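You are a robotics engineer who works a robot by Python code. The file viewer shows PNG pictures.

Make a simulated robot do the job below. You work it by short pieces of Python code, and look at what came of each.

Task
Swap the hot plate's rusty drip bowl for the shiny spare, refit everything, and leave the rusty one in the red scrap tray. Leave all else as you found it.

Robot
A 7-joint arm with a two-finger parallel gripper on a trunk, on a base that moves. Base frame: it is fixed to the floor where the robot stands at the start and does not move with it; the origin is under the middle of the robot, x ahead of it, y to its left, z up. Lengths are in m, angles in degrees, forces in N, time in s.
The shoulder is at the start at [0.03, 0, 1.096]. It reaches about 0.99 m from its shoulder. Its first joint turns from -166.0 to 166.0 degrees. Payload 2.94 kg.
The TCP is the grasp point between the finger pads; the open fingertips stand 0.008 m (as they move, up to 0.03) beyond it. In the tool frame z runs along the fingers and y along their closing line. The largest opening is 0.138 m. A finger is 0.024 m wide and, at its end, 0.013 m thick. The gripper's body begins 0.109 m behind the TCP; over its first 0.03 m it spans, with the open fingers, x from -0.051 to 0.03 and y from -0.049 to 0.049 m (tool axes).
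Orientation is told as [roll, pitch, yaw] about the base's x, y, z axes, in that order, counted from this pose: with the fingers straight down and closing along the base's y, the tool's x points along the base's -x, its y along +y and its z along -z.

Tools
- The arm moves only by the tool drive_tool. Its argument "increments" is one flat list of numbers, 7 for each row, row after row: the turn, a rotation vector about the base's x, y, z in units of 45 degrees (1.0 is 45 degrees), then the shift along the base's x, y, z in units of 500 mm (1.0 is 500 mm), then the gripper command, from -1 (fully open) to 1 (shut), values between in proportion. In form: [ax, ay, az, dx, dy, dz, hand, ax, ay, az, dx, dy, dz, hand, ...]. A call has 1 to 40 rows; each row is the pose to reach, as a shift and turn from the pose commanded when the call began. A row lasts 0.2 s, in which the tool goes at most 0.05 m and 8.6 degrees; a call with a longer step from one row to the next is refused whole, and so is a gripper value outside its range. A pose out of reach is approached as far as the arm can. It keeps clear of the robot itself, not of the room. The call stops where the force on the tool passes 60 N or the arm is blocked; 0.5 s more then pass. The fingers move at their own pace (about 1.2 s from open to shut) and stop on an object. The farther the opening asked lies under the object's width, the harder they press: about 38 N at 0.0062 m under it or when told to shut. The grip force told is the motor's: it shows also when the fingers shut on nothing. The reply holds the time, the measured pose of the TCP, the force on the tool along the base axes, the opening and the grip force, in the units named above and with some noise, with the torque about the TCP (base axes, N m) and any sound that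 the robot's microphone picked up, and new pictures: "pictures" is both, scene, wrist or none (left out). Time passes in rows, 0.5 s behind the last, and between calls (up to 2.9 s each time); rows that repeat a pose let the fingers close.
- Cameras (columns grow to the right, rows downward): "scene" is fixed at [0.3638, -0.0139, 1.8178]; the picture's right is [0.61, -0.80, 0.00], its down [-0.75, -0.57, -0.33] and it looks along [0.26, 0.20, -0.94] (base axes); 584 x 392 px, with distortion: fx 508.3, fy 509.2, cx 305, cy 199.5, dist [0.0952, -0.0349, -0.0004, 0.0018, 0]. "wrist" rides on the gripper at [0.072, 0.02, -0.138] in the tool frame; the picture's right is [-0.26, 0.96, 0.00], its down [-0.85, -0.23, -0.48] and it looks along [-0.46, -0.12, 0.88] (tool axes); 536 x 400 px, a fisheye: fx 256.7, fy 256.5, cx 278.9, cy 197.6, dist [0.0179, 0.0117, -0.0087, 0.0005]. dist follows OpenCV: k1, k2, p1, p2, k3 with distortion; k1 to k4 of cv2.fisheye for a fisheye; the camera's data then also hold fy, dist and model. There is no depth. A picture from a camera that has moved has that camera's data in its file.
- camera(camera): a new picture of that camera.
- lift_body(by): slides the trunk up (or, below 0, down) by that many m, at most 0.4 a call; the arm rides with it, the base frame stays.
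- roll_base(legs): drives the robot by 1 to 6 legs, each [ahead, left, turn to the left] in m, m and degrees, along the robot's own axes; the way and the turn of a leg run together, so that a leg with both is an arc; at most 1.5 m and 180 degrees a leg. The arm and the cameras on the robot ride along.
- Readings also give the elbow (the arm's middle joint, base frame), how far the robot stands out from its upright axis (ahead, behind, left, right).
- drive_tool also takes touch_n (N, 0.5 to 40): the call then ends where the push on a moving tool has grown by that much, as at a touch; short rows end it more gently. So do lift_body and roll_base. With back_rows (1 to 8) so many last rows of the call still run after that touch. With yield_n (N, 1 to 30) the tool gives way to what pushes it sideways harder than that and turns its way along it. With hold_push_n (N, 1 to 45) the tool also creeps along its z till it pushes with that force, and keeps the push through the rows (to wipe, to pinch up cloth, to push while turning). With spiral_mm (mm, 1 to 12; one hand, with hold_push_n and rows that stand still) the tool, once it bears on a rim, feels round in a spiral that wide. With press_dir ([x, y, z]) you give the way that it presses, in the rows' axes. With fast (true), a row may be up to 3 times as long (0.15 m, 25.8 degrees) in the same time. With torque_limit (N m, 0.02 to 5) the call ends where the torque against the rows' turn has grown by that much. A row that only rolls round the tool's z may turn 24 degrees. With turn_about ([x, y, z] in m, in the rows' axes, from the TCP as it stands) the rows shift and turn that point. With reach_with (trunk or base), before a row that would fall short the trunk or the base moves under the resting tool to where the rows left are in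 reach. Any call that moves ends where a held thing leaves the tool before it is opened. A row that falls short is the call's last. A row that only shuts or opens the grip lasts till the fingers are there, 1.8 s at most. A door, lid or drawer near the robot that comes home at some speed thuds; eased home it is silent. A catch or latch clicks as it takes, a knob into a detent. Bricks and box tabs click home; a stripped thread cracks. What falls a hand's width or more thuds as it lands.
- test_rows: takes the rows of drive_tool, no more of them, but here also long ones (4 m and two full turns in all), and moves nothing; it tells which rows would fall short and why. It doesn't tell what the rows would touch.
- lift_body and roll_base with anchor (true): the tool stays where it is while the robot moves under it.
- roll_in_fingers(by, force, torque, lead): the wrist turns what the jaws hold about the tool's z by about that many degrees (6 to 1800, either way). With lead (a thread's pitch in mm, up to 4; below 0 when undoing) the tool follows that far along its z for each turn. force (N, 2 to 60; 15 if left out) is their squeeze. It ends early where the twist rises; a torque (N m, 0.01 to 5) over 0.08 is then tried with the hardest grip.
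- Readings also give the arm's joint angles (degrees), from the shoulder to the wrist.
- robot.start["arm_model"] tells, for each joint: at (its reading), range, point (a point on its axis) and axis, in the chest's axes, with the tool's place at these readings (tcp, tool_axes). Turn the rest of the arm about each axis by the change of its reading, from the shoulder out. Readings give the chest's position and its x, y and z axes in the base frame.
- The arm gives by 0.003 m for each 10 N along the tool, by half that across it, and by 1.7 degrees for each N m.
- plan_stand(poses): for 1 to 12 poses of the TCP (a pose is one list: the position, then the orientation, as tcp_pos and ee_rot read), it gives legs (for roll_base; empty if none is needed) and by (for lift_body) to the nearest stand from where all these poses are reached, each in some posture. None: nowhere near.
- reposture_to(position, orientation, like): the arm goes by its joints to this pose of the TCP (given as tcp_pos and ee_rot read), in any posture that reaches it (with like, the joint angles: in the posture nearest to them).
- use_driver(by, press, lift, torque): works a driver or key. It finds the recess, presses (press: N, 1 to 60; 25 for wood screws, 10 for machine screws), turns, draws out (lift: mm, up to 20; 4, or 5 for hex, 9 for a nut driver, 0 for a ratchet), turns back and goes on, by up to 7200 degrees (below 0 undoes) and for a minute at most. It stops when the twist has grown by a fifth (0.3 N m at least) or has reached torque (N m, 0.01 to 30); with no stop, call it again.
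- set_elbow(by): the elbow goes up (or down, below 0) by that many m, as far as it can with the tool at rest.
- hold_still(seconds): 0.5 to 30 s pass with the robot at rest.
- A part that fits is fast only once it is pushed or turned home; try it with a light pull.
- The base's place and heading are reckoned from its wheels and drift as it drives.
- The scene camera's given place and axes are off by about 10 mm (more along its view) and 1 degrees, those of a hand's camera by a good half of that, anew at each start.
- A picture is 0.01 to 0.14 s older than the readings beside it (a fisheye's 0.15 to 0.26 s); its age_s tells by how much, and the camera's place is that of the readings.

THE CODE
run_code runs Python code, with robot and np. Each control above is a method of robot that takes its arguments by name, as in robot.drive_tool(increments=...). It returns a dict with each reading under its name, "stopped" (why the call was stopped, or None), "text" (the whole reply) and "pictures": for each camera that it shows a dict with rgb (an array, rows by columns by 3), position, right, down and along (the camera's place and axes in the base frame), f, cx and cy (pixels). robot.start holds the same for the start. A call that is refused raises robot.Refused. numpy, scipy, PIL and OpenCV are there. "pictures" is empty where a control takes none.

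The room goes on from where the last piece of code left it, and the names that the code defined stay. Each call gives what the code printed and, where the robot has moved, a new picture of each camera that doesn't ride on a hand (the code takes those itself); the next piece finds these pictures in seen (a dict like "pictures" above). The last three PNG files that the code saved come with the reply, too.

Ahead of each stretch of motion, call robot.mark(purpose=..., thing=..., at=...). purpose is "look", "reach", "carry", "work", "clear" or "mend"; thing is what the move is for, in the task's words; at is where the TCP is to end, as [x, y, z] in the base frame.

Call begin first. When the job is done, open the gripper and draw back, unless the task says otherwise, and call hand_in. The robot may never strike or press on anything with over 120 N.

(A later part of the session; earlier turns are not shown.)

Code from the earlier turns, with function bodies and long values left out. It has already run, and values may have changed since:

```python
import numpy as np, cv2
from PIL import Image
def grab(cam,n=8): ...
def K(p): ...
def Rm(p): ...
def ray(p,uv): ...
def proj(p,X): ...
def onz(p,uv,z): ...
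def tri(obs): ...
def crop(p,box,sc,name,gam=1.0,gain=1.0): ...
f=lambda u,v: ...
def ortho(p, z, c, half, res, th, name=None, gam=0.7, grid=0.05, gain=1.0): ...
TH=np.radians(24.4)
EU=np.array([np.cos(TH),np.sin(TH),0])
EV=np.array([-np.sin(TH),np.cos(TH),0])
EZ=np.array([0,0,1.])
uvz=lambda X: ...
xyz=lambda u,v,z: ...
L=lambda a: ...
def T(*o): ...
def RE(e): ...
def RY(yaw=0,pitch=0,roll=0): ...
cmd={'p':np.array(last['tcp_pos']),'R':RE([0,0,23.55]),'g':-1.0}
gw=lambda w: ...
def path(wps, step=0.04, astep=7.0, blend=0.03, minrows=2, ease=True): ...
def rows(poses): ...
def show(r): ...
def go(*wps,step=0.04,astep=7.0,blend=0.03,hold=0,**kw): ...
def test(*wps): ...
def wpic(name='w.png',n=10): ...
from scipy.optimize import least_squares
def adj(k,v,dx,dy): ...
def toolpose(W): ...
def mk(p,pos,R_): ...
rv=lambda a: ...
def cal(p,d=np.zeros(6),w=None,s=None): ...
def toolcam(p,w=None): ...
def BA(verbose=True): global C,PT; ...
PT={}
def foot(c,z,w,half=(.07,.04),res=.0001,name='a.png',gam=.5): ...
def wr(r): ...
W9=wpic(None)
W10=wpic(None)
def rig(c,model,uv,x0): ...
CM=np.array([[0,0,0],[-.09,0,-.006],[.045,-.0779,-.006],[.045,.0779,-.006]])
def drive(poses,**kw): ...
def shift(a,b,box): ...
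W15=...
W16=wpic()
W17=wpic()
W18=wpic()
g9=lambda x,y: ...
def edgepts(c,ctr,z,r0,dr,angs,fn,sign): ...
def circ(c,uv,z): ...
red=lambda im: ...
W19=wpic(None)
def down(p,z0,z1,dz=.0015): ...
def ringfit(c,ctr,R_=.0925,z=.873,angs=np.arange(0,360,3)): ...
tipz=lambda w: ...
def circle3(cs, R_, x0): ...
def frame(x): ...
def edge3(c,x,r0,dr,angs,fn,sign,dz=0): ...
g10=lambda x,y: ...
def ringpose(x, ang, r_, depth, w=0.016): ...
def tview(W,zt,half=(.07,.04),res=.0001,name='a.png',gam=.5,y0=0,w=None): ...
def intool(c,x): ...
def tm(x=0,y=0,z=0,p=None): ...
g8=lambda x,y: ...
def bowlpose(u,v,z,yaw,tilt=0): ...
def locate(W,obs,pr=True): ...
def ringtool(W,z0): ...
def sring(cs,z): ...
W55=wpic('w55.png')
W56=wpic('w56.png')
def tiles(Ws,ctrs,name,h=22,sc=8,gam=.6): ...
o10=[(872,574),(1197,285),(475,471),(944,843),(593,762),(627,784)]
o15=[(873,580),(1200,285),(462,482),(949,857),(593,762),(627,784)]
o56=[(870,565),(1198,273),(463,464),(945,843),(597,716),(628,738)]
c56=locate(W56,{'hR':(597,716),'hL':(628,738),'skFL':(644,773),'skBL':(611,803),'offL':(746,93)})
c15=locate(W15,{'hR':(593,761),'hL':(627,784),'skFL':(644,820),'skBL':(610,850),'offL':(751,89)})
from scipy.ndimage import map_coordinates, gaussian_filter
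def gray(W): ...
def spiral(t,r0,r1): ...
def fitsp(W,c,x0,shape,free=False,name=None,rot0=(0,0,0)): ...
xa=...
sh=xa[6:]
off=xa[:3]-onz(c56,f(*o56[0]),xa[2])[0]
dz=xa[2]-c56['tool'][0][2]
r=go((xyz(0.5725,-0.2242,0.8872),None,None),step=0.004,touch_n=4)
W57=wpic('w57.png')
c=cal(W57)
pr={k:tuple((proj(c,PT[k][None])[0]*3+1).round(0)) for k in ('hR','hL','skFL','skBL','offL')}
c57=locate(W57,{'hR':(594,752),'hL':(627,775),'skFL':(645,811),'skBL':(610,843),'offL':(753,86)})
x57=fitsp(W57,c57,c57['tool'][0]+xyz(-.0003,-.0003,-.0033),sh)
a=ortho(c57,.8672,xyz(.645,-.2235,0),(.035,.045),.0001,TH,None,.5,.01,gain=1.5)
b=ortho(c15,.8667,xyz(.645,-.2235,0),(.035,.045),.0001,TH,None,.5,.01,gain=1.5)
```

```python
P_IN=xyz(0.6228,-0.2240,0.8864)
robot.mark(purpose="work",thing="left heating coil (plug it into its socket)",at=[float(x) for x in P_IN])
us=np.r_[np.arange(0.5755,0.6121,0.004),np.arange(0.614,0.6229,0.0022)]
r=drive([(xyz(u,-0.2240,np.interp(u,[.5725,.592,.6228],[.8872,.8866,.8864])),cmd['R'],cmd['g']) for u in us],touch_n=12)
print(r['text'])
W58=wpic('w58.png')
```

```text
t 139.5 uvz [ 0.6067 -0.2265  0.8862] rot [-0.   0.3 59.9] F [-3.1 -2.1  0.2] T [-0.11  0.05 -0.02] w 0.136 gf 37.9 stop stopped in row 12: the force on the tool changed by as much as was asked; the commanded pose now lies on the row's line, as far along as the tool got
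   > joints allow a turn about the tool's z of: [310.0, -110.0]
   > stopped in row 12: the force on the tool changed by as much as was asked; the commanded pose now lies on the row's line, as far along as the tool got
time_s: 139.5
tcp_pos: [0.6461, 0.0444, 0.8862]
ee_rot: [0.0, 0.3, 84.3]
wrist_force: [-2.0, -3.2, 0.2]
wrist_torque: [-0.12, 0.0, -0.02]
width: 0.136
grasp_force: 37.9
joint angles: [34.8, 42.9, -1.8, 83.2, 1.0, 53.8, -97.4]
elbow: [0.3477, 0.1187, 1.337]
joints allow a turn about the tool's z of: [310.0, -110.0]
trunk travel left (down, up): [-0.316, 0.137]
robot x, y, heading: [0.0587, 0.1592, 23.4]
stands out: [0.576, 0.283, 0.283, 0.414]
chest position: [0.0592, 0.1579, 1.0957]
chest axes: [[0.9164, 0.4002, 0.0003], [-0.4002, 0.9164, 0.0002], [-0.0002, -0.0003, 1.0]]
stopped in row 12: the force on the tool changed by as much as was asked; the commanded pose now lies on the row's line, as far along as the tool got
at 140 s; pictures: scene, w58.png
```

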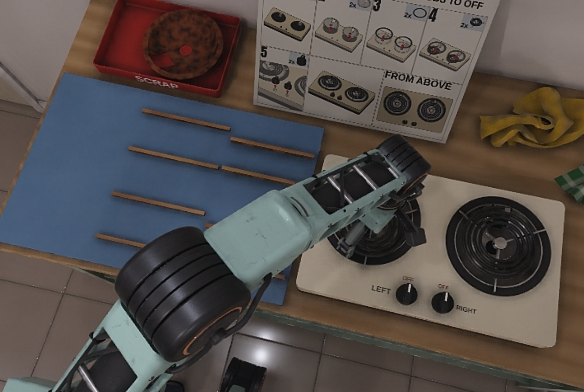

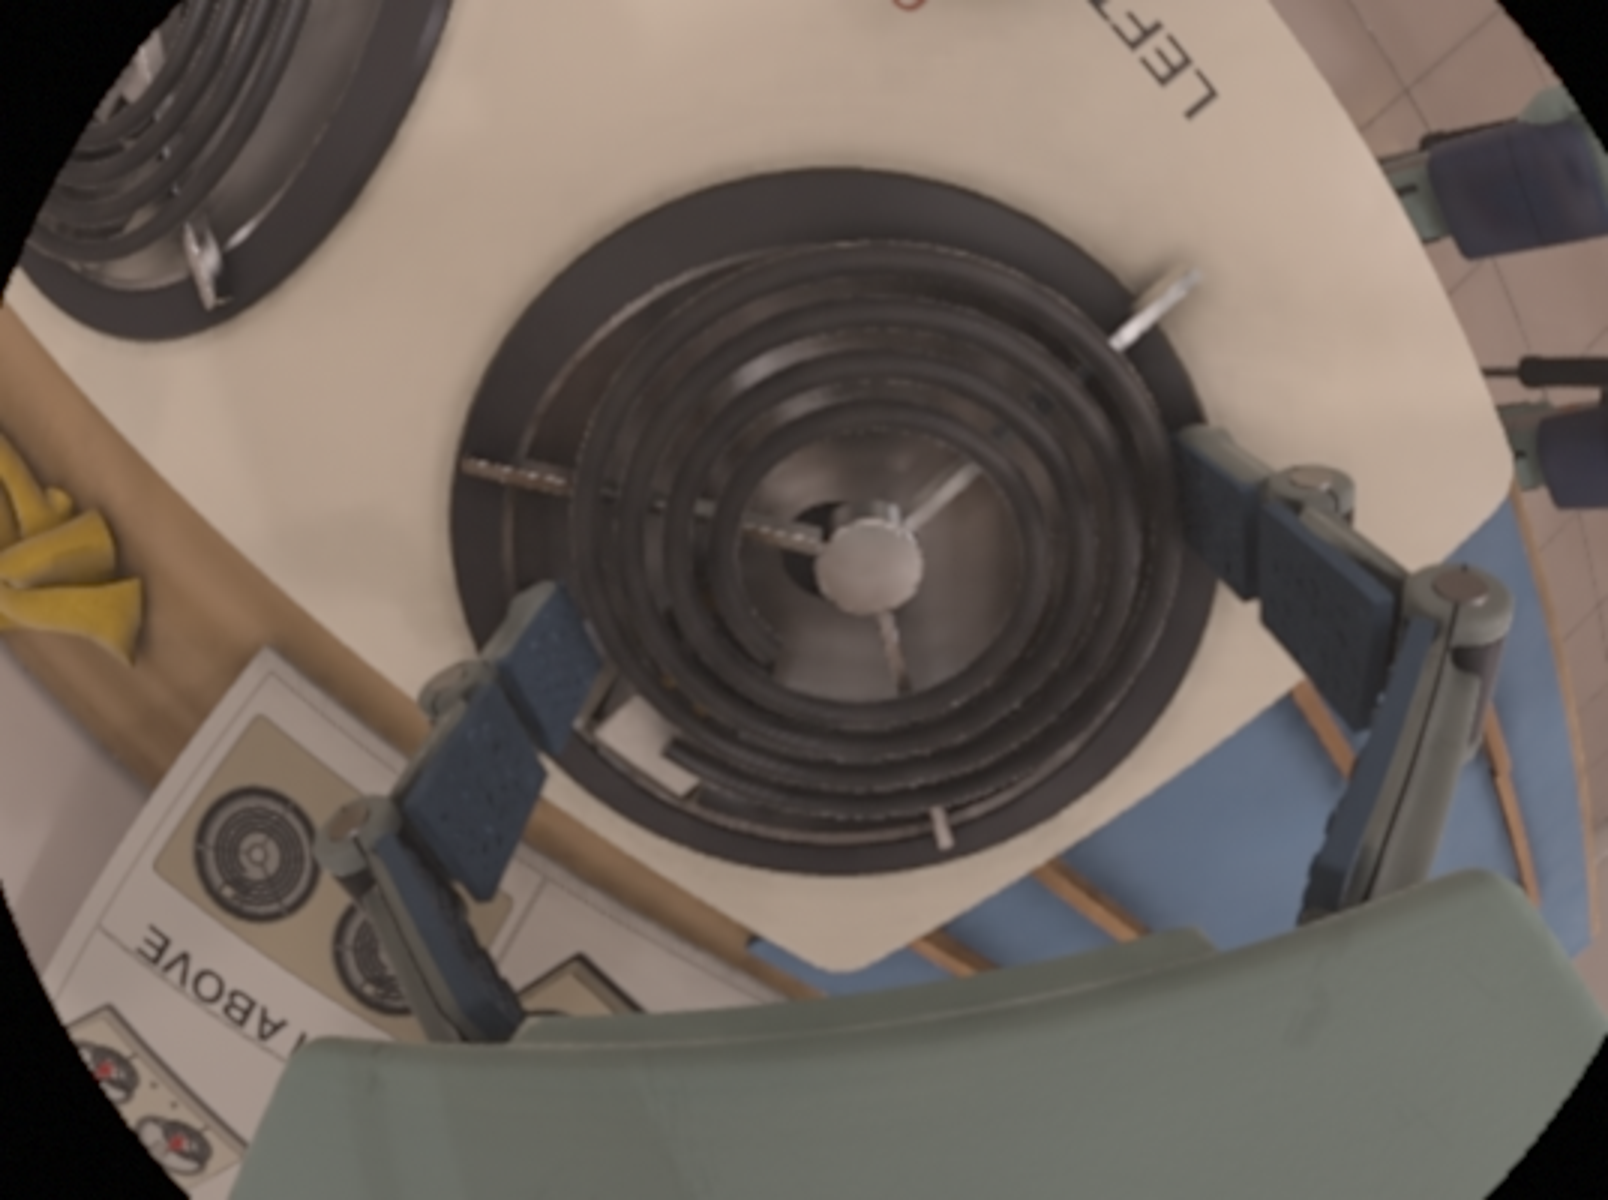

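```python
print(uvz(cmd['p']))
crop(W58,(170,180,290,290),12,'a.png',.5,1.3)
# locate W58 against W57 by the plate's top plane
def align(W,ref,c0=None,pr=True):
    U,V=np.meshgrid(np.arange(.44,.76,.0015),np.arange(-.44,-.10,.0015))
    U=U.ravel();V=V.ravel()
    m=(np.hypot(U-.621,V+.2237)>.098)&(np.hypot(U-.621,V+.458)>.082)
    X=U[:,None]*EU+V[:,None]*EV+.869*EZ
    def vis(c):
        uv=proj(c,X); q=uv*3
        ok=(uv[:,0]>3)&(uv[:,0]<532)&(uv[:,1]>3)&(q[:,1]<1000)&(np.hypot(uv[:,0]-279,uv[:,1]-198)>0)&(np.hypot(uv[:,0]-279,uv[:,1]-198)<280)
        ok&=~(np.hypot((q[:,0]-875)/320,(q[:,1]-530)/300)<1)&~((q[:,0]>1100)&(q[:,0]<1220)&(q[:,1]>230)&(q[:,1]<370))
        ok&=~((q[:,0]>1150)&(q[:,1]>410)&(q[:,0]<1380))&~((q[:,0]>1200)&(q[:,1]>550))&~((q[:,0]>300)&(q[:,0]<620)&(q[:,1]>570)&(q[:,0]+q[:,1]>1070))
        return ok
    m&=vis(ref)&vis(cal(W))&(U>PL[0]-.003)&(U<PL[1]+.003)&(V<PL[2]+.003)
    X=X[m]
    d=np.zeros(6)
    for sg in (2.5,1.2,.7):
        def hp(Wp):
            g=np.log(Wp['rgb'].astype(float).mean(2)+8); return gaussian_filter(g,sg)-gaussian_filter(g,sg*3)
        A=hp(ref);B=hp(W); ua=proj(ref,X); a=map_coordinates(A,[ua[:,1],ua[:,0]],order=1)
        def res(d):
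            ub=proj(cal(W,d),X); return np.r_[(map_coordinates(B,[ub[:,1],ub[:,0]],order=1)-a)/.05,d[3:]/.001]
        d=least_squares(res,d,loss='soft_l1',x_scale=.001,diff_step=None).x
    if pr: print('corr',uvz(d[:3]),np.degrees(d[3:]).round(2),len(X))
    return cal(W,d)
for nm,px in (('back',(150,540)),('left',(1100,800)),('front',(1250,200))): print(nm,uvz(onz(c57,f(*px),.869)))
PL=(uvz(onz(c57,f(1250,200),.869))[0][0],uvz(onz(c57,f(150,540),.869))[0][0],uvz(onz(c57,f(1100,800),.869))[0][1])
c58=align(W58,c57); c10a=align(W10,c57)
print('skBL pred',proj(c58,PT['skBL'][None])*3+1)
for nm,c,px,dz in (('58',c58,(868,565),-.0024),('10',c10a,o10[0],-.0045)):
    print(nm,'tool',uvz(c['tool'][0]),'hub',uvz(onz(c,f(*px),c['tool'][0][2]+dz)))
a=ortho(c58,.875,xyz(.621,-.2237,0),(.11,.11),.000275,TH,None,.55,.02)
b=ortho(c10a,.875,xyz(.621,-.2237,0),(.11,.11),.000275,TH,None,.55,.02)
Image.fromarray(np.hstack([a,b])).save('b.png')
```

```text
[ 0.6067 -0.224   0.8865]
back [[ 0.7231 -0.3778  0.869 ]]
left [[ 0.5824 -0.1158  0.869 ]]
front [[ 0.4603 -0.2238  0.869 ]]
corr [-0.0018 -0.0005 -0.0015] [-0.51  0.1   0.19] 10403
corr [-0.0006  0.0002  0.0005] [ 0.17 -0.21  0.03] 9675
skBL pred [[680.04191288 798.53060514]]
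58 tool [ 0.6075 -0.2254  0.8857] hub [[ 0.6065 -0.2265  0.8833]]
10 tool [ 0.62   -0.2249  0.8893] hub [[ 0.6205 -0.2235  0.8848]]
at 140 s; pictures: a.png, b.png
```

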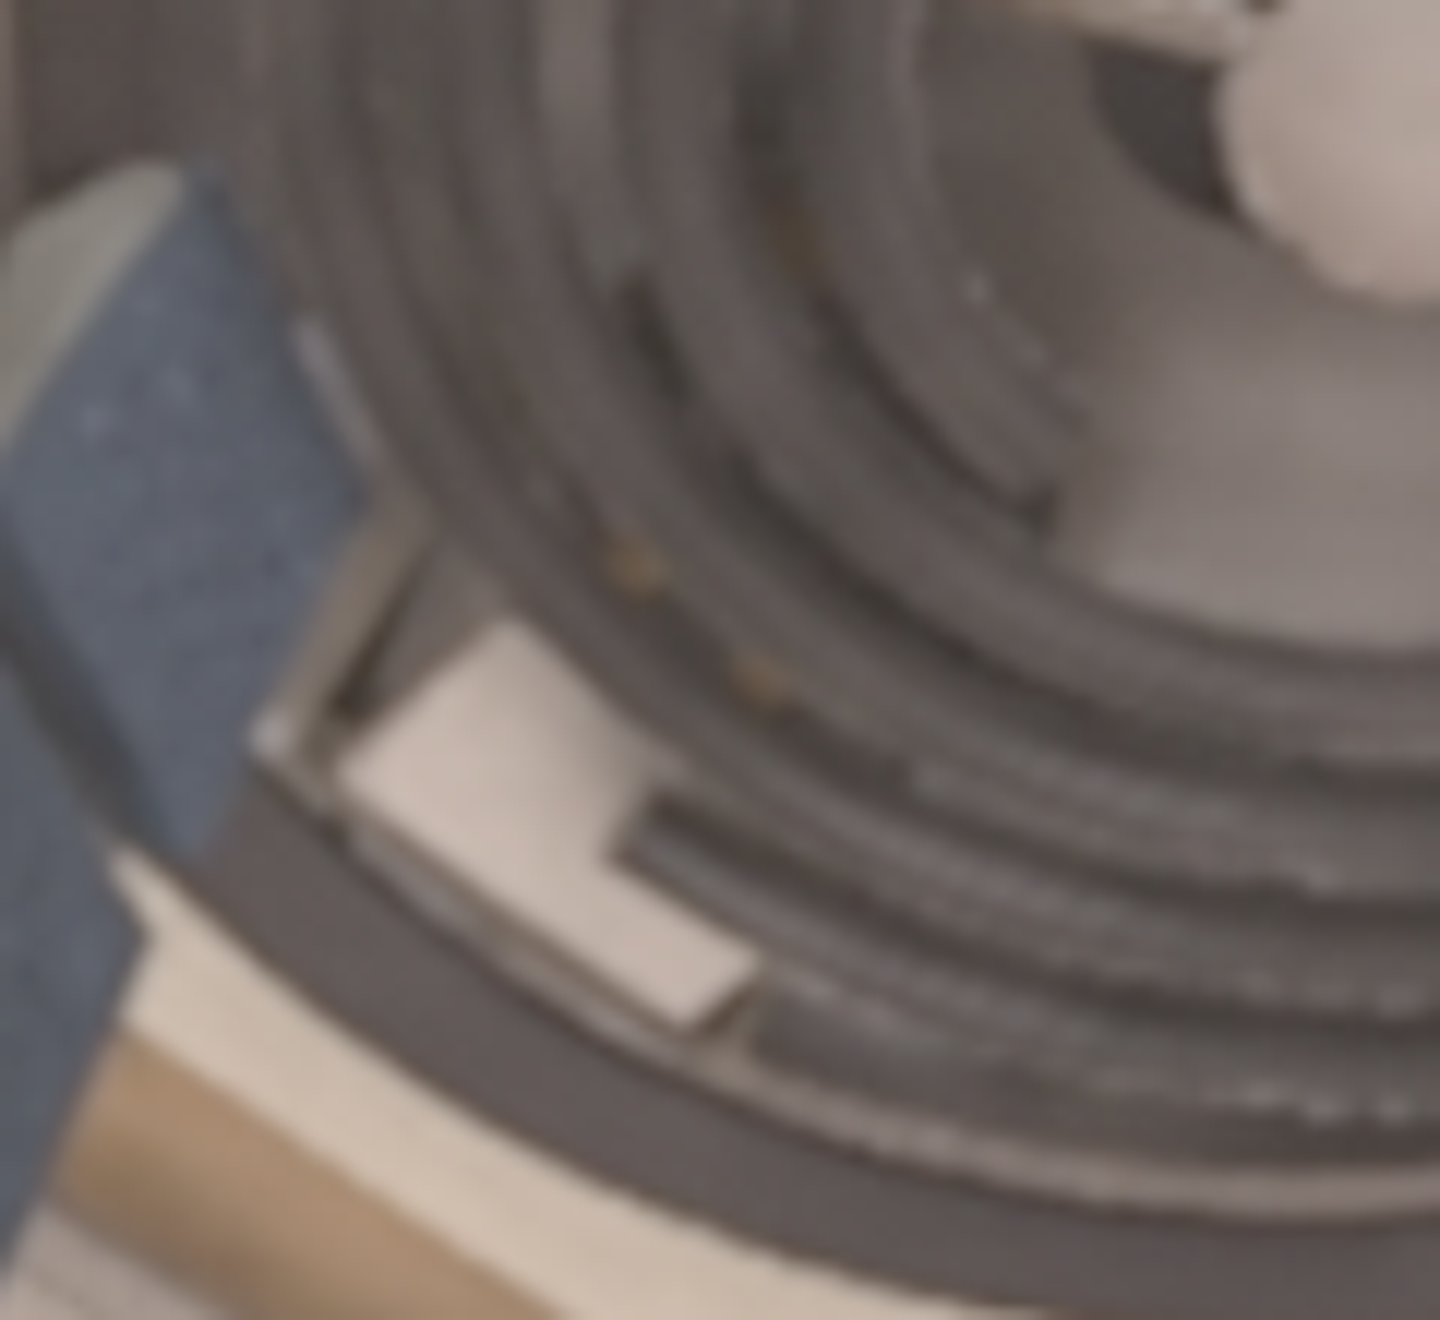

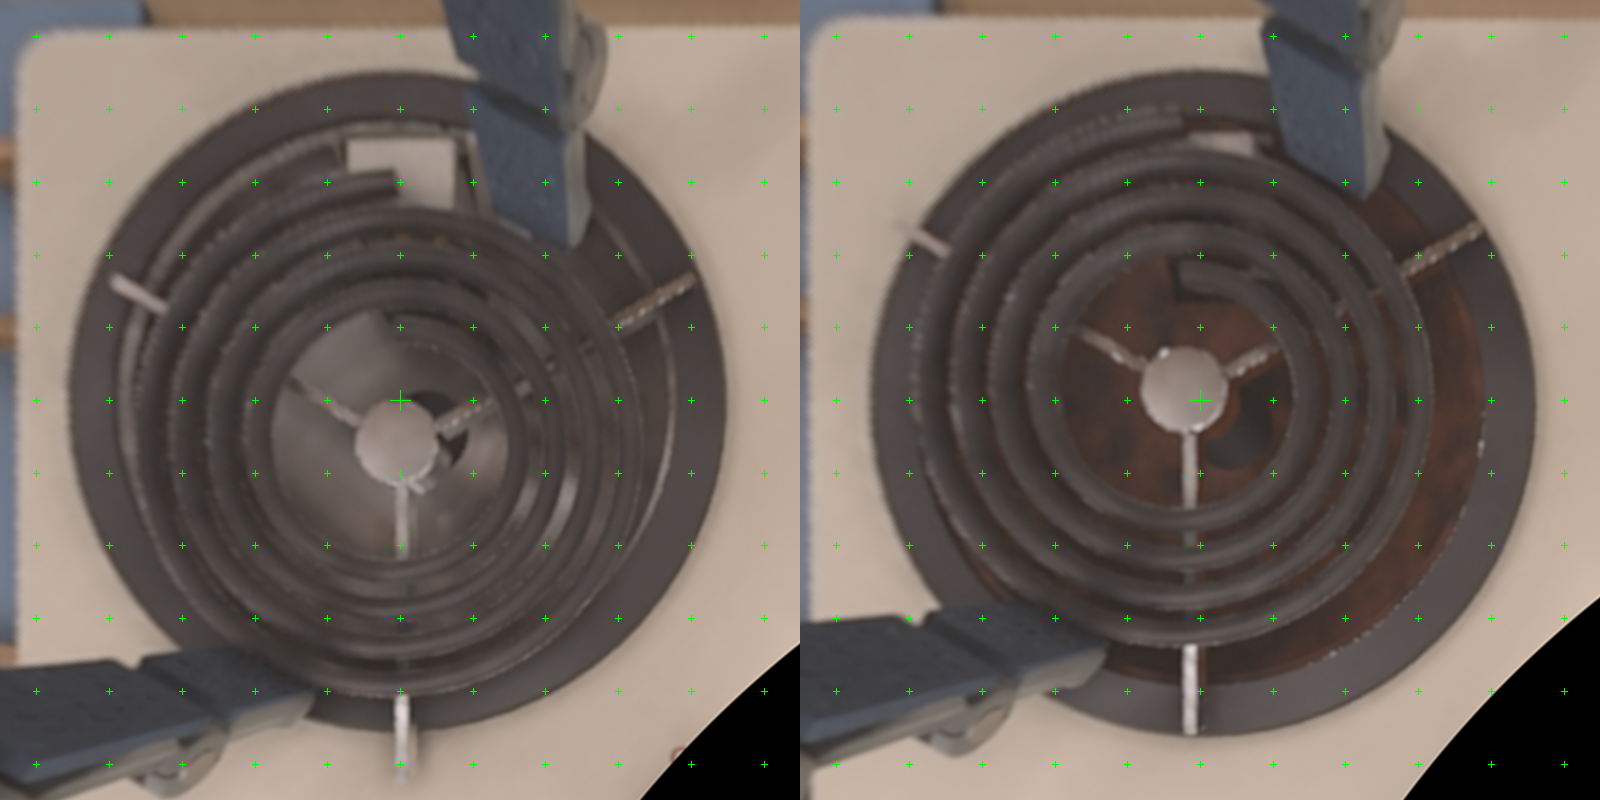

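```python
z12=lambda x,y:(170+(x+.5)/12-.5,180+(y+.5)/12-.5)
c=cal(W58); print('tool',uvz(c['tool'][0]))
for nm,p,z in (('skBL',(688,1030),.874),('skBR',(338,772),.874),('sideR',(505,622),.874),('sideL',(760,965),.874)): print(nm,uvz(onz(c,z12(*p),z)))
print({k:uvz(PT[k]) for k in ('skBL','skFL','skFR')})
for z in (.865,.8665,.868):
    print(z,[uvz(onz(c,z12(*p),z))[0] for p in ((635,570),(762,680))])
print('hub',uvz(onz(c,f(868,565),c['tool'][0][2]-.0024)))
x58=fitsp(W58,c,c['tool'][0]+xyz(-.0003,-.0003,-.0033),sh)
rig(c,CM,[f(*p) for p in [(868,565),(1197,273),(463,465),(946,848)]],c['tool'][0])
for nm,W in (('56',W56),('57',W57),('58',W58)): print(nm,uvz(cal(W)['tool'][0]),uvz(np.array(W['r']['tcp_pos'])))
```

```text
tool [ 0.6092 -0.2249  0.8872]
skBL [[ 0.6971 -0.2071  0.874 ]]
skBR [[ 0.6965 -0.2375  0.874 ]]
sideR [[ 0.678  -0.2369  0.874 ]]
sideL [[ 0.6885 -0.2075  0.874 ]]
{'skBL': array([ 0.694 , -0.2083,  0.8741]), 'skFL': array([ 0.6742, -0.2087,  0.8738]), 'skFR': array([ 0.6746, -0.2382,  0.8736])}
0.865 [array([ 0.675 , -0.2309,  0.865 ]), array([ 0.6758, -0.2193,  0.865 ])]
0.8665 [array([ 0.6739, -0.2313,  0.8665]), array([ 0.6748, -0.2199,  0.8665])]
0.868 [array([ 0.6729, -0.2318,  0.868 ]), array([ 0.6737, -0.2204,  0.868 ])]
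hub [[ 0.6082 -0.226   0.8848]]
[ 0.6089 -0.2251  0.8833] [-1.04 -0.51  0.  ] [0.0291 0.068  0.0029] 624 0.3 rel tcp [-0.0003 -0.0002 -0.0039]
[ 0.6086 -0.2251  0.8857] rot about u,v,z [-0.  -1.1 -0.4] res [ 0.6  1.9 -0.6 -0.8  0.1 -1.  -0.2 -0.4]
56 [ 0.572  -0.2199  0.9031] [ 0.5718 -0.2211  0.9025]
57 [ 0.5733 -0.2227  0.885 ] [ 0.5718 -0.2244  0.8871]
58 [ 0.6092 -0.2249  0.8872] [ 0.6067 -0.2265  0.8862]
at 140 s; pictures: none, as the robot has not moved
```

```python
r=drive([(xyz(0.6058,-0.2229,0.8866),cmd['R'],cmd['g']),(xyz(0.6052,-0.2216,0.8867),cmd['R'],cmd['g']),(xyz(0.6050,-0.2208,0.8867),cmd['R'],cmd['g'])])
W59=wpic('w59.png',16)
crop(W59,(170,180,290,290),12,'a.png',.5,1.3)
```

```text
t 140.2 uvz [ 0.6059 -0.2244  0.8868] rot [-0.   0.2 59.5] F [-1.5 -6.5  0. ] T [ 0.03 -0.03 -0.13] w 0.136 gf 37.9 stop None
   > joints allow a turn about the tool's z of: [310.0, -110.0]
at 140 s; pictures: scene, w59.png, a.png
```

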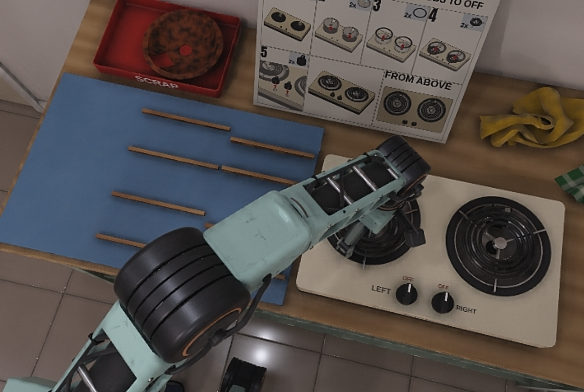

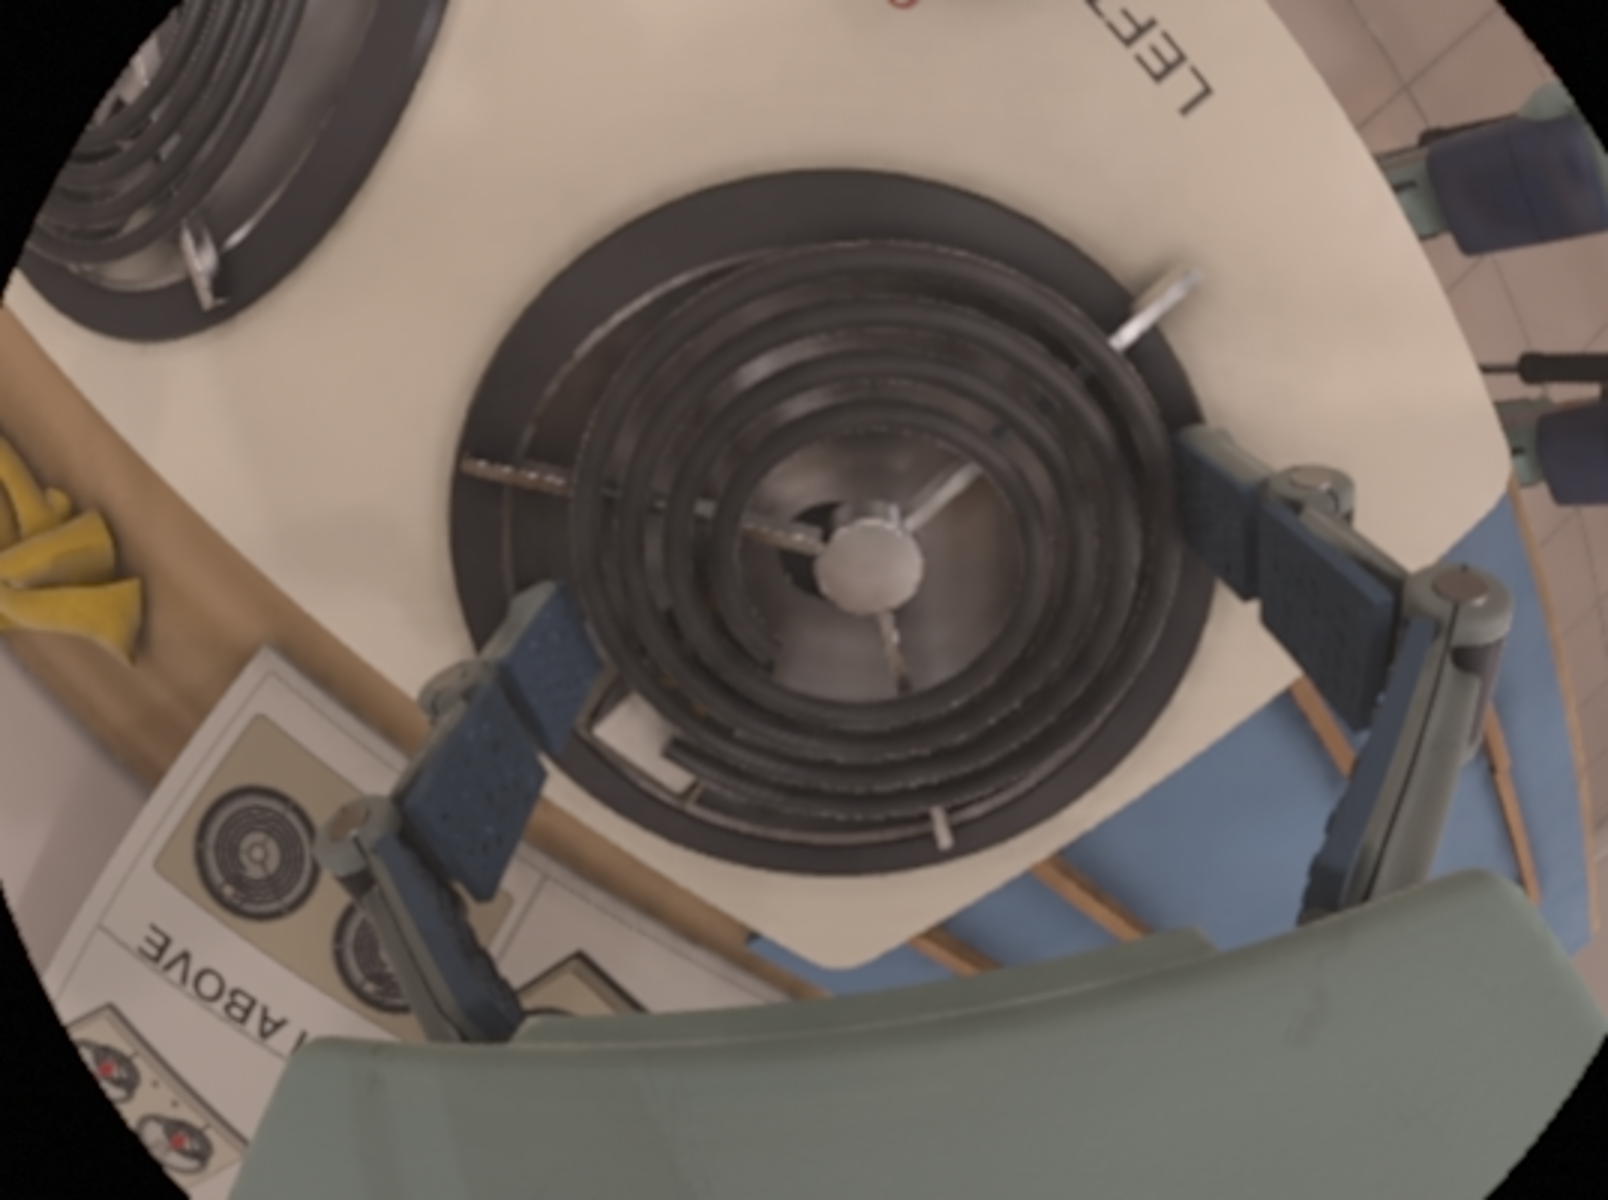

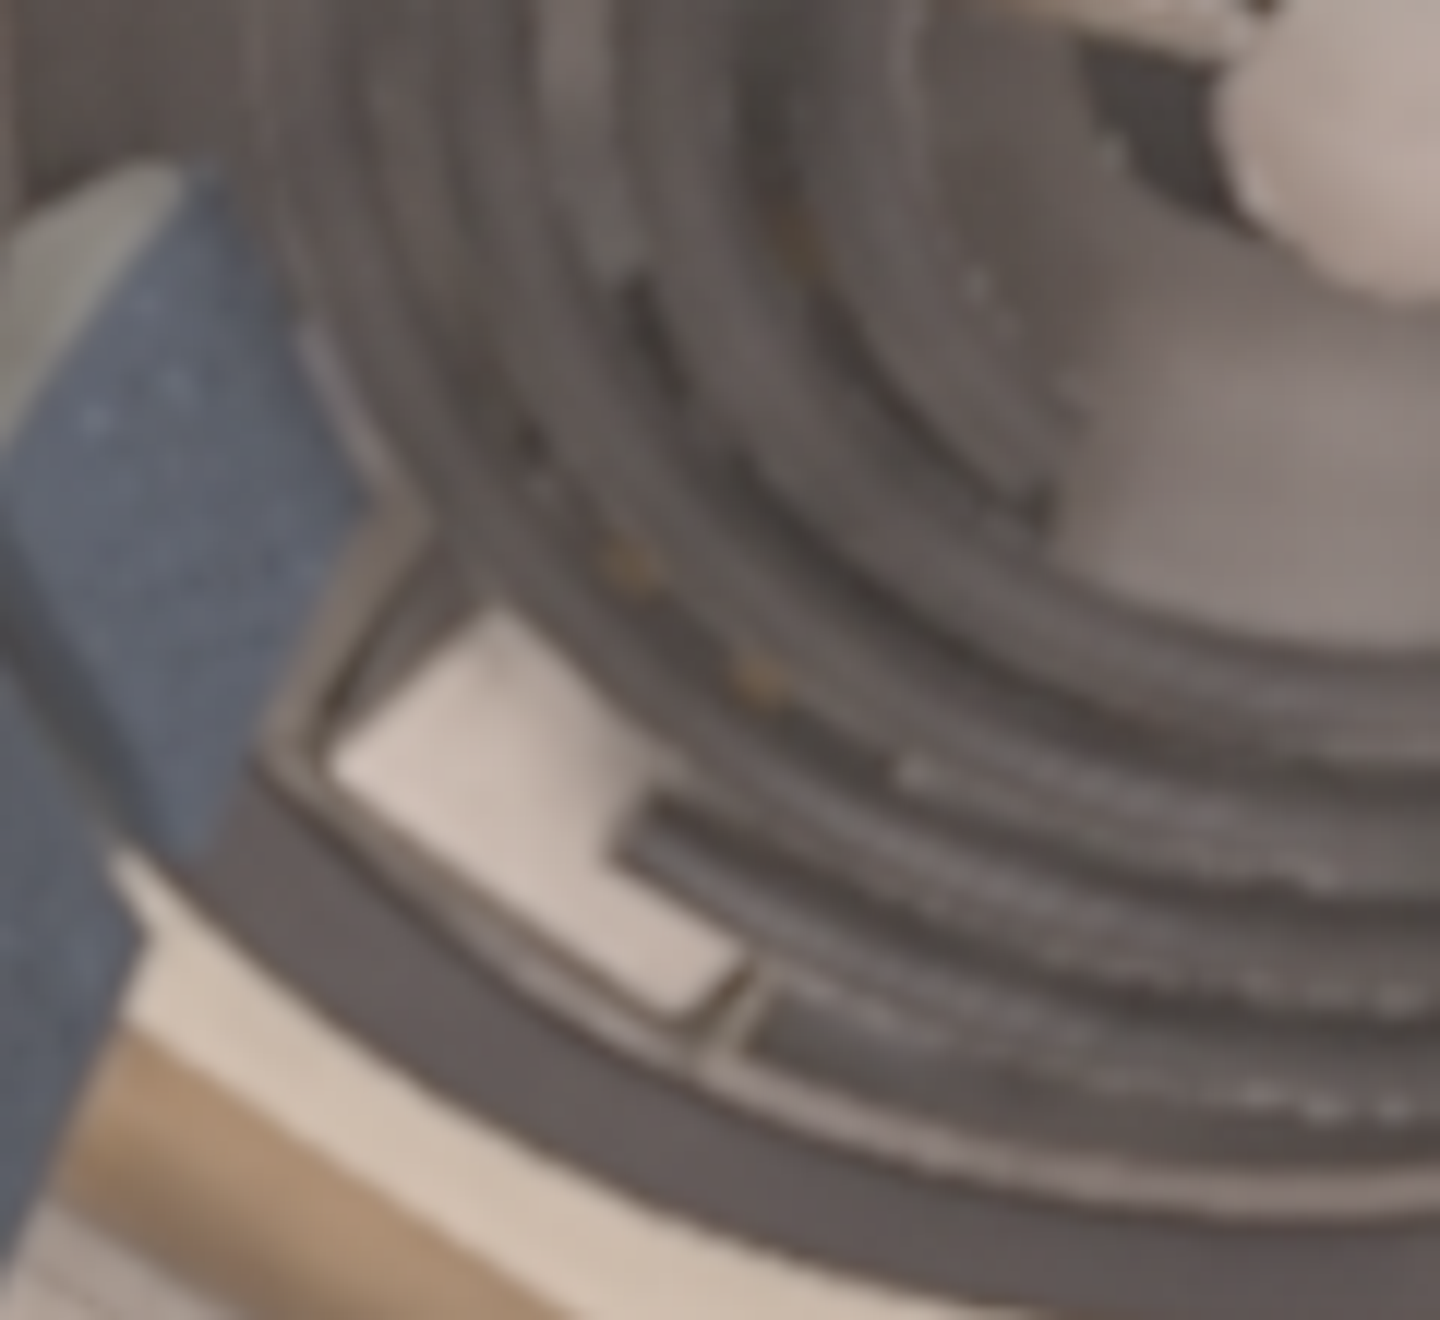

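```python
def meanF(n=20):
    F=[];T=[];P=[]
    for i in range(n):
        r=robot.camera(camera='wrist')
        if 'wrist_force' not in r: print(r.keys()); return
        F.append(r['wrist_force']);T.append(r['wrist_torque']);P.append(r['tcp_pos'])
    print('t',r.get('time_s'),'F',uvz(np.mean(F,0)),np.std(F,0).round(2),'T',uvz(np.mean(T,0)),'P',uvz(np.mean(P,0)),np.std(P,0).round(4))
meanF()
tiles([W57,W58,W59,W10],[[(946,840),(490,465),(1165,295),(165,385)],[(946,840),(490,465),(1165,295),(208,280)],[(946,840),(490,465),(1165,295),(208,280)],[(946,840),(490,465),(1165,295),(230,230)]],'t.png',h=20,sc=8,gam=.5)
```

```text
dict_keys(['stopped', 'text', 'taken', 'pictures'])
at 140 s; pictures: t.png
```

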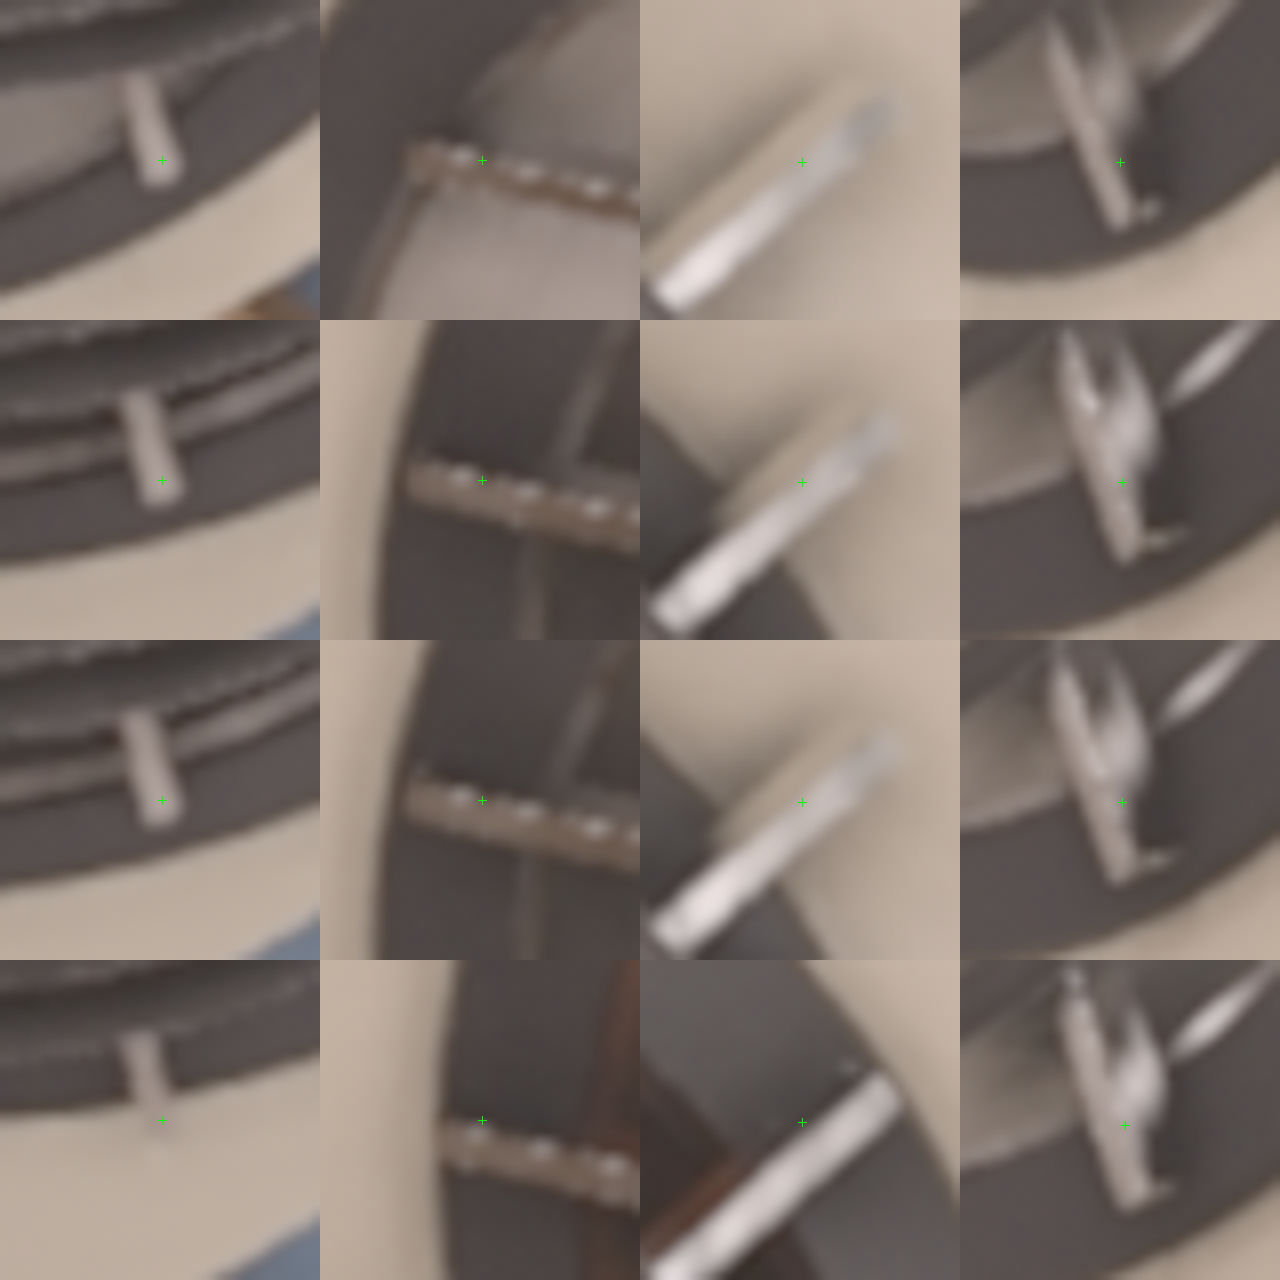

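```python
def edge_pts(W,c,P,Nw,rng=4,sign=1,thr=4):
    G=gaussian_filter(W['rgb'].astype(float).mean(2),.6)
    e=proj(c,P); n=proj(c,P+.001*Nw)-e; n/=np.linalg.norm(n,axis=1)[:,None]
    s=np.linspace(-rng,rng,81); Q=e[:,None]+s[None,:,None]*n[:,None]
    d=sign*np.gradient(map_coordinates(G,[Q[...,1],Q[...,0]],order=3),s,axis=1); k=d.argmax(1)
    return Q[np.arange(len(k)),k],(k>1)&(k<79)&(d.max(1)>thr)
def occl(uv):
    q=uv*3
    return ((q[:,0]>1150)&(q[:,1]>410)&(q[:,0]<1380)&(q[:,1]<620))|((q[:,0]>1240)&(q[:,1]>550))|((q[:,0]>300)&(q[:,0]<590)&(q[:,1]>570)&(q[:,0]+q[:,1]>1070))|((q[:,0]>1100)&(q[:,0]<1220)&(q[:,1]>250)&(q[:,1]<350))|(np.hypot((q[:,0]-875)/312,(q[:,1]-535)/300)<1)|(np.hypot(uv[:,0]-279,uv[:,1]-198)>285)|(uv[:,1]<3)|(uv[:,0]<3)
def plate(W,c=None,zr=.872):
    c=cal(W) if c is None else c; out={}
    for nm,P,N,ax in (('back',np.array([xyz(PL[1],v,.869) for v in np.linspace(-.40,-.135,80)]),-EU,0),('left',np.array([xyz(u,PL[2],.869) for u in np.linspace(.48,.70,80)]),-EV,1),('front',np.array([xyz(PL[0],v,.869) for v in np.linspace(-.30,-.135,80)]),EU,0)):
        q,ok=edge_pts(W,c,P,N,4); ok&=~occl(q); X=np.array([[p@EU,p@EV] for p in onz(c,q[ok],.869)])
        out[nm]=np.median(X[:,ax])
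    t=np.linspace(0,2*np.pi,240,endpoint=False); N=np.cos(t)[:,None]*EU+np.sin(t)[:,None]*EV
    q,ok=edge_pts(W,c,xyz(.621,-.2237,zr)+.0925*N,N,7,thr=12); ok&=~occl(q)
    X=np.array([[p@EU,p@EV] for p in onz(c,q[ok],zr)])
    s=least_squares(lambda x:np.linalg.norm(X-x[:2],axis=1)-x[2],[.621,-.2237,.092],loss='soft_l1',f_scale=.0003)
    k=(PL[1]-PL[0])/(out['back']-out['front'])
    print({a:round(b,4) for a,b in out.items()},'k',round(k,4),'ring: from back %.4f from left %.4f R %.4f'%((out['back']-s.x[0])*k,(out['left']-s.x[1])*k,s.x[2]*k),ok.sum(),'rms',np.median(np.abs(s.fun)).round(4),'tool z',round(.869+(c['position'][2]-.869)*k-(c['position'][2]-c['tool'][0][2]),4),'tool from back %.4f left %.4f'%((out['back']-c['position']@EU)*k+(c['position']-c['tool'][0])@EU,(out['left']-c['position']@EV)*k+(c['position']-c['tool'][0])@EV))
for nm in ('9','10','11','14','15','56','57','58','59'):
    print(nm,end=' '); plate(globals()['W'+nm])
```

```text
9 Traceback (most recent call last):
  File "code83", line 22, in <module>
    print(nm,end=' '); plate(globals()['W'+nm])
                       ~~~~~^^^^^^^^^^^^^^^^^^^
  File "code83", line 13, in plate
    q,ok=edge_pts(W,c,P,N,4); ok&=~occl(q); X=np.array([[p@EU,p@EV] for p in onz(c,q[ok],.869)])
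                                                                             ~~~^^^^^^^^^^^^^^
  File "code2", line 26, in onz
    d=ray(p,uv); t=(z-p['position'][2])/d[:,2]; return p['position']+d*t[:,None]
  File "code2", line 14, in ray
    n=n.reshape(-1,2); d=np.c_[n,np.ones(len(n))]@Rm(p).T
      ^^^^^^^^^
AttributeError: 'NoneType' object has no attribute 'reshape'
at 140 s; pictures: none, as the robot has not moved
```

```python
def plate(W,c=None,zr=.872):
    c=cal(W) if c is None else c; out={}
    for nm,P,N,ax in (('back',np.array([xyz(PL[1],v,.869) for v in np.linspace(-.40,-.135,80)]),-EU,0),('left',np.array([xyz(u,PL[2],.869) for u in np.linspace(.48,.70,80)]),-EV,1),('front',np.array([xyz(PL[0],v,.869) for v in np.linspace(-.30,-.135,80)]),EU,0)):
        q,ok=edge_pts(W,c,P,N,7,thr=3); ok&=~occl(q)
        X=np.array([[p@EU,p@EV] for p in onz(c,q[ok],.869)])
        out[nm]=np.median(X[:,ax])
    t=np.linspace(0,2*np.pi,240,endpoint=False); N=np.cos(t)[:,None]*EU+np.sin(t)[:,None]*EV
    q,ok=edge_pts(W,c,xyz(.621,-.2237,zr)+.0925*N,N,7,thr=12); ok&=~occl(q)
    X=np.array([[p@EU,p@EV] for p in onz(c,q[ok],zr)])
    s=least_squares(lambda x:np.linalg.norm(X-x[:2],axis=1)-x[2],[.621,-.2237,.092],loss='soft_l1',f_scale=.0003)
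    k=(PL[1]-PL[0])/(out['back']-out['front'])
    print({a:round(float(b),4) for a,b in out.items()},'k',round(k,4),'ring: from back %.4f from left %.4f R %.4f'%((out['back']-s.x[0])*k,(out['left']-s.x[1])*k,s.x[2]*k),ok.sum(),'rms',np.median(np.abs(s.fun)).round(4),'tool z',round(.869+(c['position'][2]-.869)*k-(c['position'][2]-c['tool'][0][2]),4),'tool from back %.4f left %.4f'%((out['back']-c['position']@EU)*k+(c['position']-c['tool'][0])@EU,(out['left']-c['position']@EV)*k+(c['position']-c['tool'][0])@EV))
    return out
PL=(.4525,.7245,-.116)
o=plate(W57,c57); PL=(o['front'],o['back'],o['left'])
for nm in ('9','10','11','14','15','56','57','58','59'):
    print(nm,end=' ')
    try: plate(globals()['W'+nm])
    except Exception as e: print(e)
```

```text
{'back': 0.7307, 'left': -0.1109, 'front': 0.4512} k 0.9732 ring: from back 0.1061 from left 0.1096 R 0.0907 127 rms 0.0003 tool z 0.8835 tool from back 0.1516 left 0.1082
9 {'back': 0.7301, 'left': -0.112, 'front': 0.454} k 1.0121 ring: from back 0.1104 from left 0.1135 R 0.0937 187 rms 0.0001 tool z 0.8904 tool from back 0.1115 left 0.1151
10 {'back': 0.7315, 'left': -0.1107, 'front': 0.4533} k 1.0047 ring: from back 0.1106 from left 0.1136 R 0.0938 186 rms 0.0001 tool z 0.8896 tool from back 0.1116 left 0.1153
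11 {'back': 0.7314, 'left': -0.1079, 'front': 0.4567} k 1.0173 ring: from back 0.1123 from left 0.1151 R 0.0952 152 rms 0.0003 tool z 0.8917 tool from back 0.1424 left 0.1180
14 {'back': 0.7319, 'left': -0.1111, 'front': 0.4496} k 0.9901 ring: from back 0.1089 from left 0.1117 R 0.0922 162 rms 0.0003 tool z 0.8824 tool from back 0.1367 left 0.1124
15 {'back': 0.7285, 'left': -0.1095, 'front': 0.4494} k 1.0013 ring: from back 0.1126 from left 0.1121 R 0.0932 133 rms 0.0003 tool z 0.8851 tool from back 0.1578 left 0.1137
56 {'back': 0.7307, 'left': -0.11, 'front': 0.4487} k 0.9911 ring: from back 0.1083 from left 0.1115 R 0.0925 114 rms 0.0002 tool z 0.9015 tool from back 0.1569 left 0.1084
57 {'back': 0.7268, 'left': -0.1129, 'front': 0.4521} k 1.0175 ring: from back 0.1090 from left 0.1127 R 0.0932 129 rms 0.0003 tool z 0.8877 tool from back 0.1570 left 0.1127
58 {'back': 0.7336, 'left': -0.1088, 'front': 0.4455} k 0.9704 ring: from back 0.1055 from left 0.1079 R 0.0912 180 rms 0.0003 tool z 0.8826 tool from back 0.1192 left 0.1110
59 {'back': 0.7303, 'left': -0.1097, 'front': 0.4511} k 1.001 ring: from back 0.1080 from left 0.1094 R 0.0939 180 rms 0.0002 tool z 0.8871 tool from back 0.1240 left 0.1139
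at 140 s; pictures: none, as the robot has not moved
```

```python
robot.mark(purpose="mend",thing="left heating coil and trim ring",at=[float(x) for x in xyz(0.6012,-0.2282,0.8862)])
r=go((xyz(0.6012,-0.2282,0.8862),None,None),step=0.003)
W60=wpic('w60.png',16)
plate(W60)
crop(W60,(170,180,290,290),12,'a.png',.5,1.3)
```

```text
t 141.7 uvz [ 0.6021 -0.2281  0.8862] rot [ 0.   0.  59.9] F [ 0.6  0.3 -2.2] T [-0.03 -0.01  0.03] w 0.136 gf 37.6 stop None
   > joints allow a turn about the tool's z of: [310.0, -110.0]
{'back': 0.7296, 'left': -0.1127, 'front': 0.4496} k 0.9983 ring: from back 0.1081 from left 0.1098 R 0.0926 180 rms 0.0003 tool z 0.8861 tool from back 0.1264 left 0.1151
at 142 s; pictures: scene, w60.png, a.png
```

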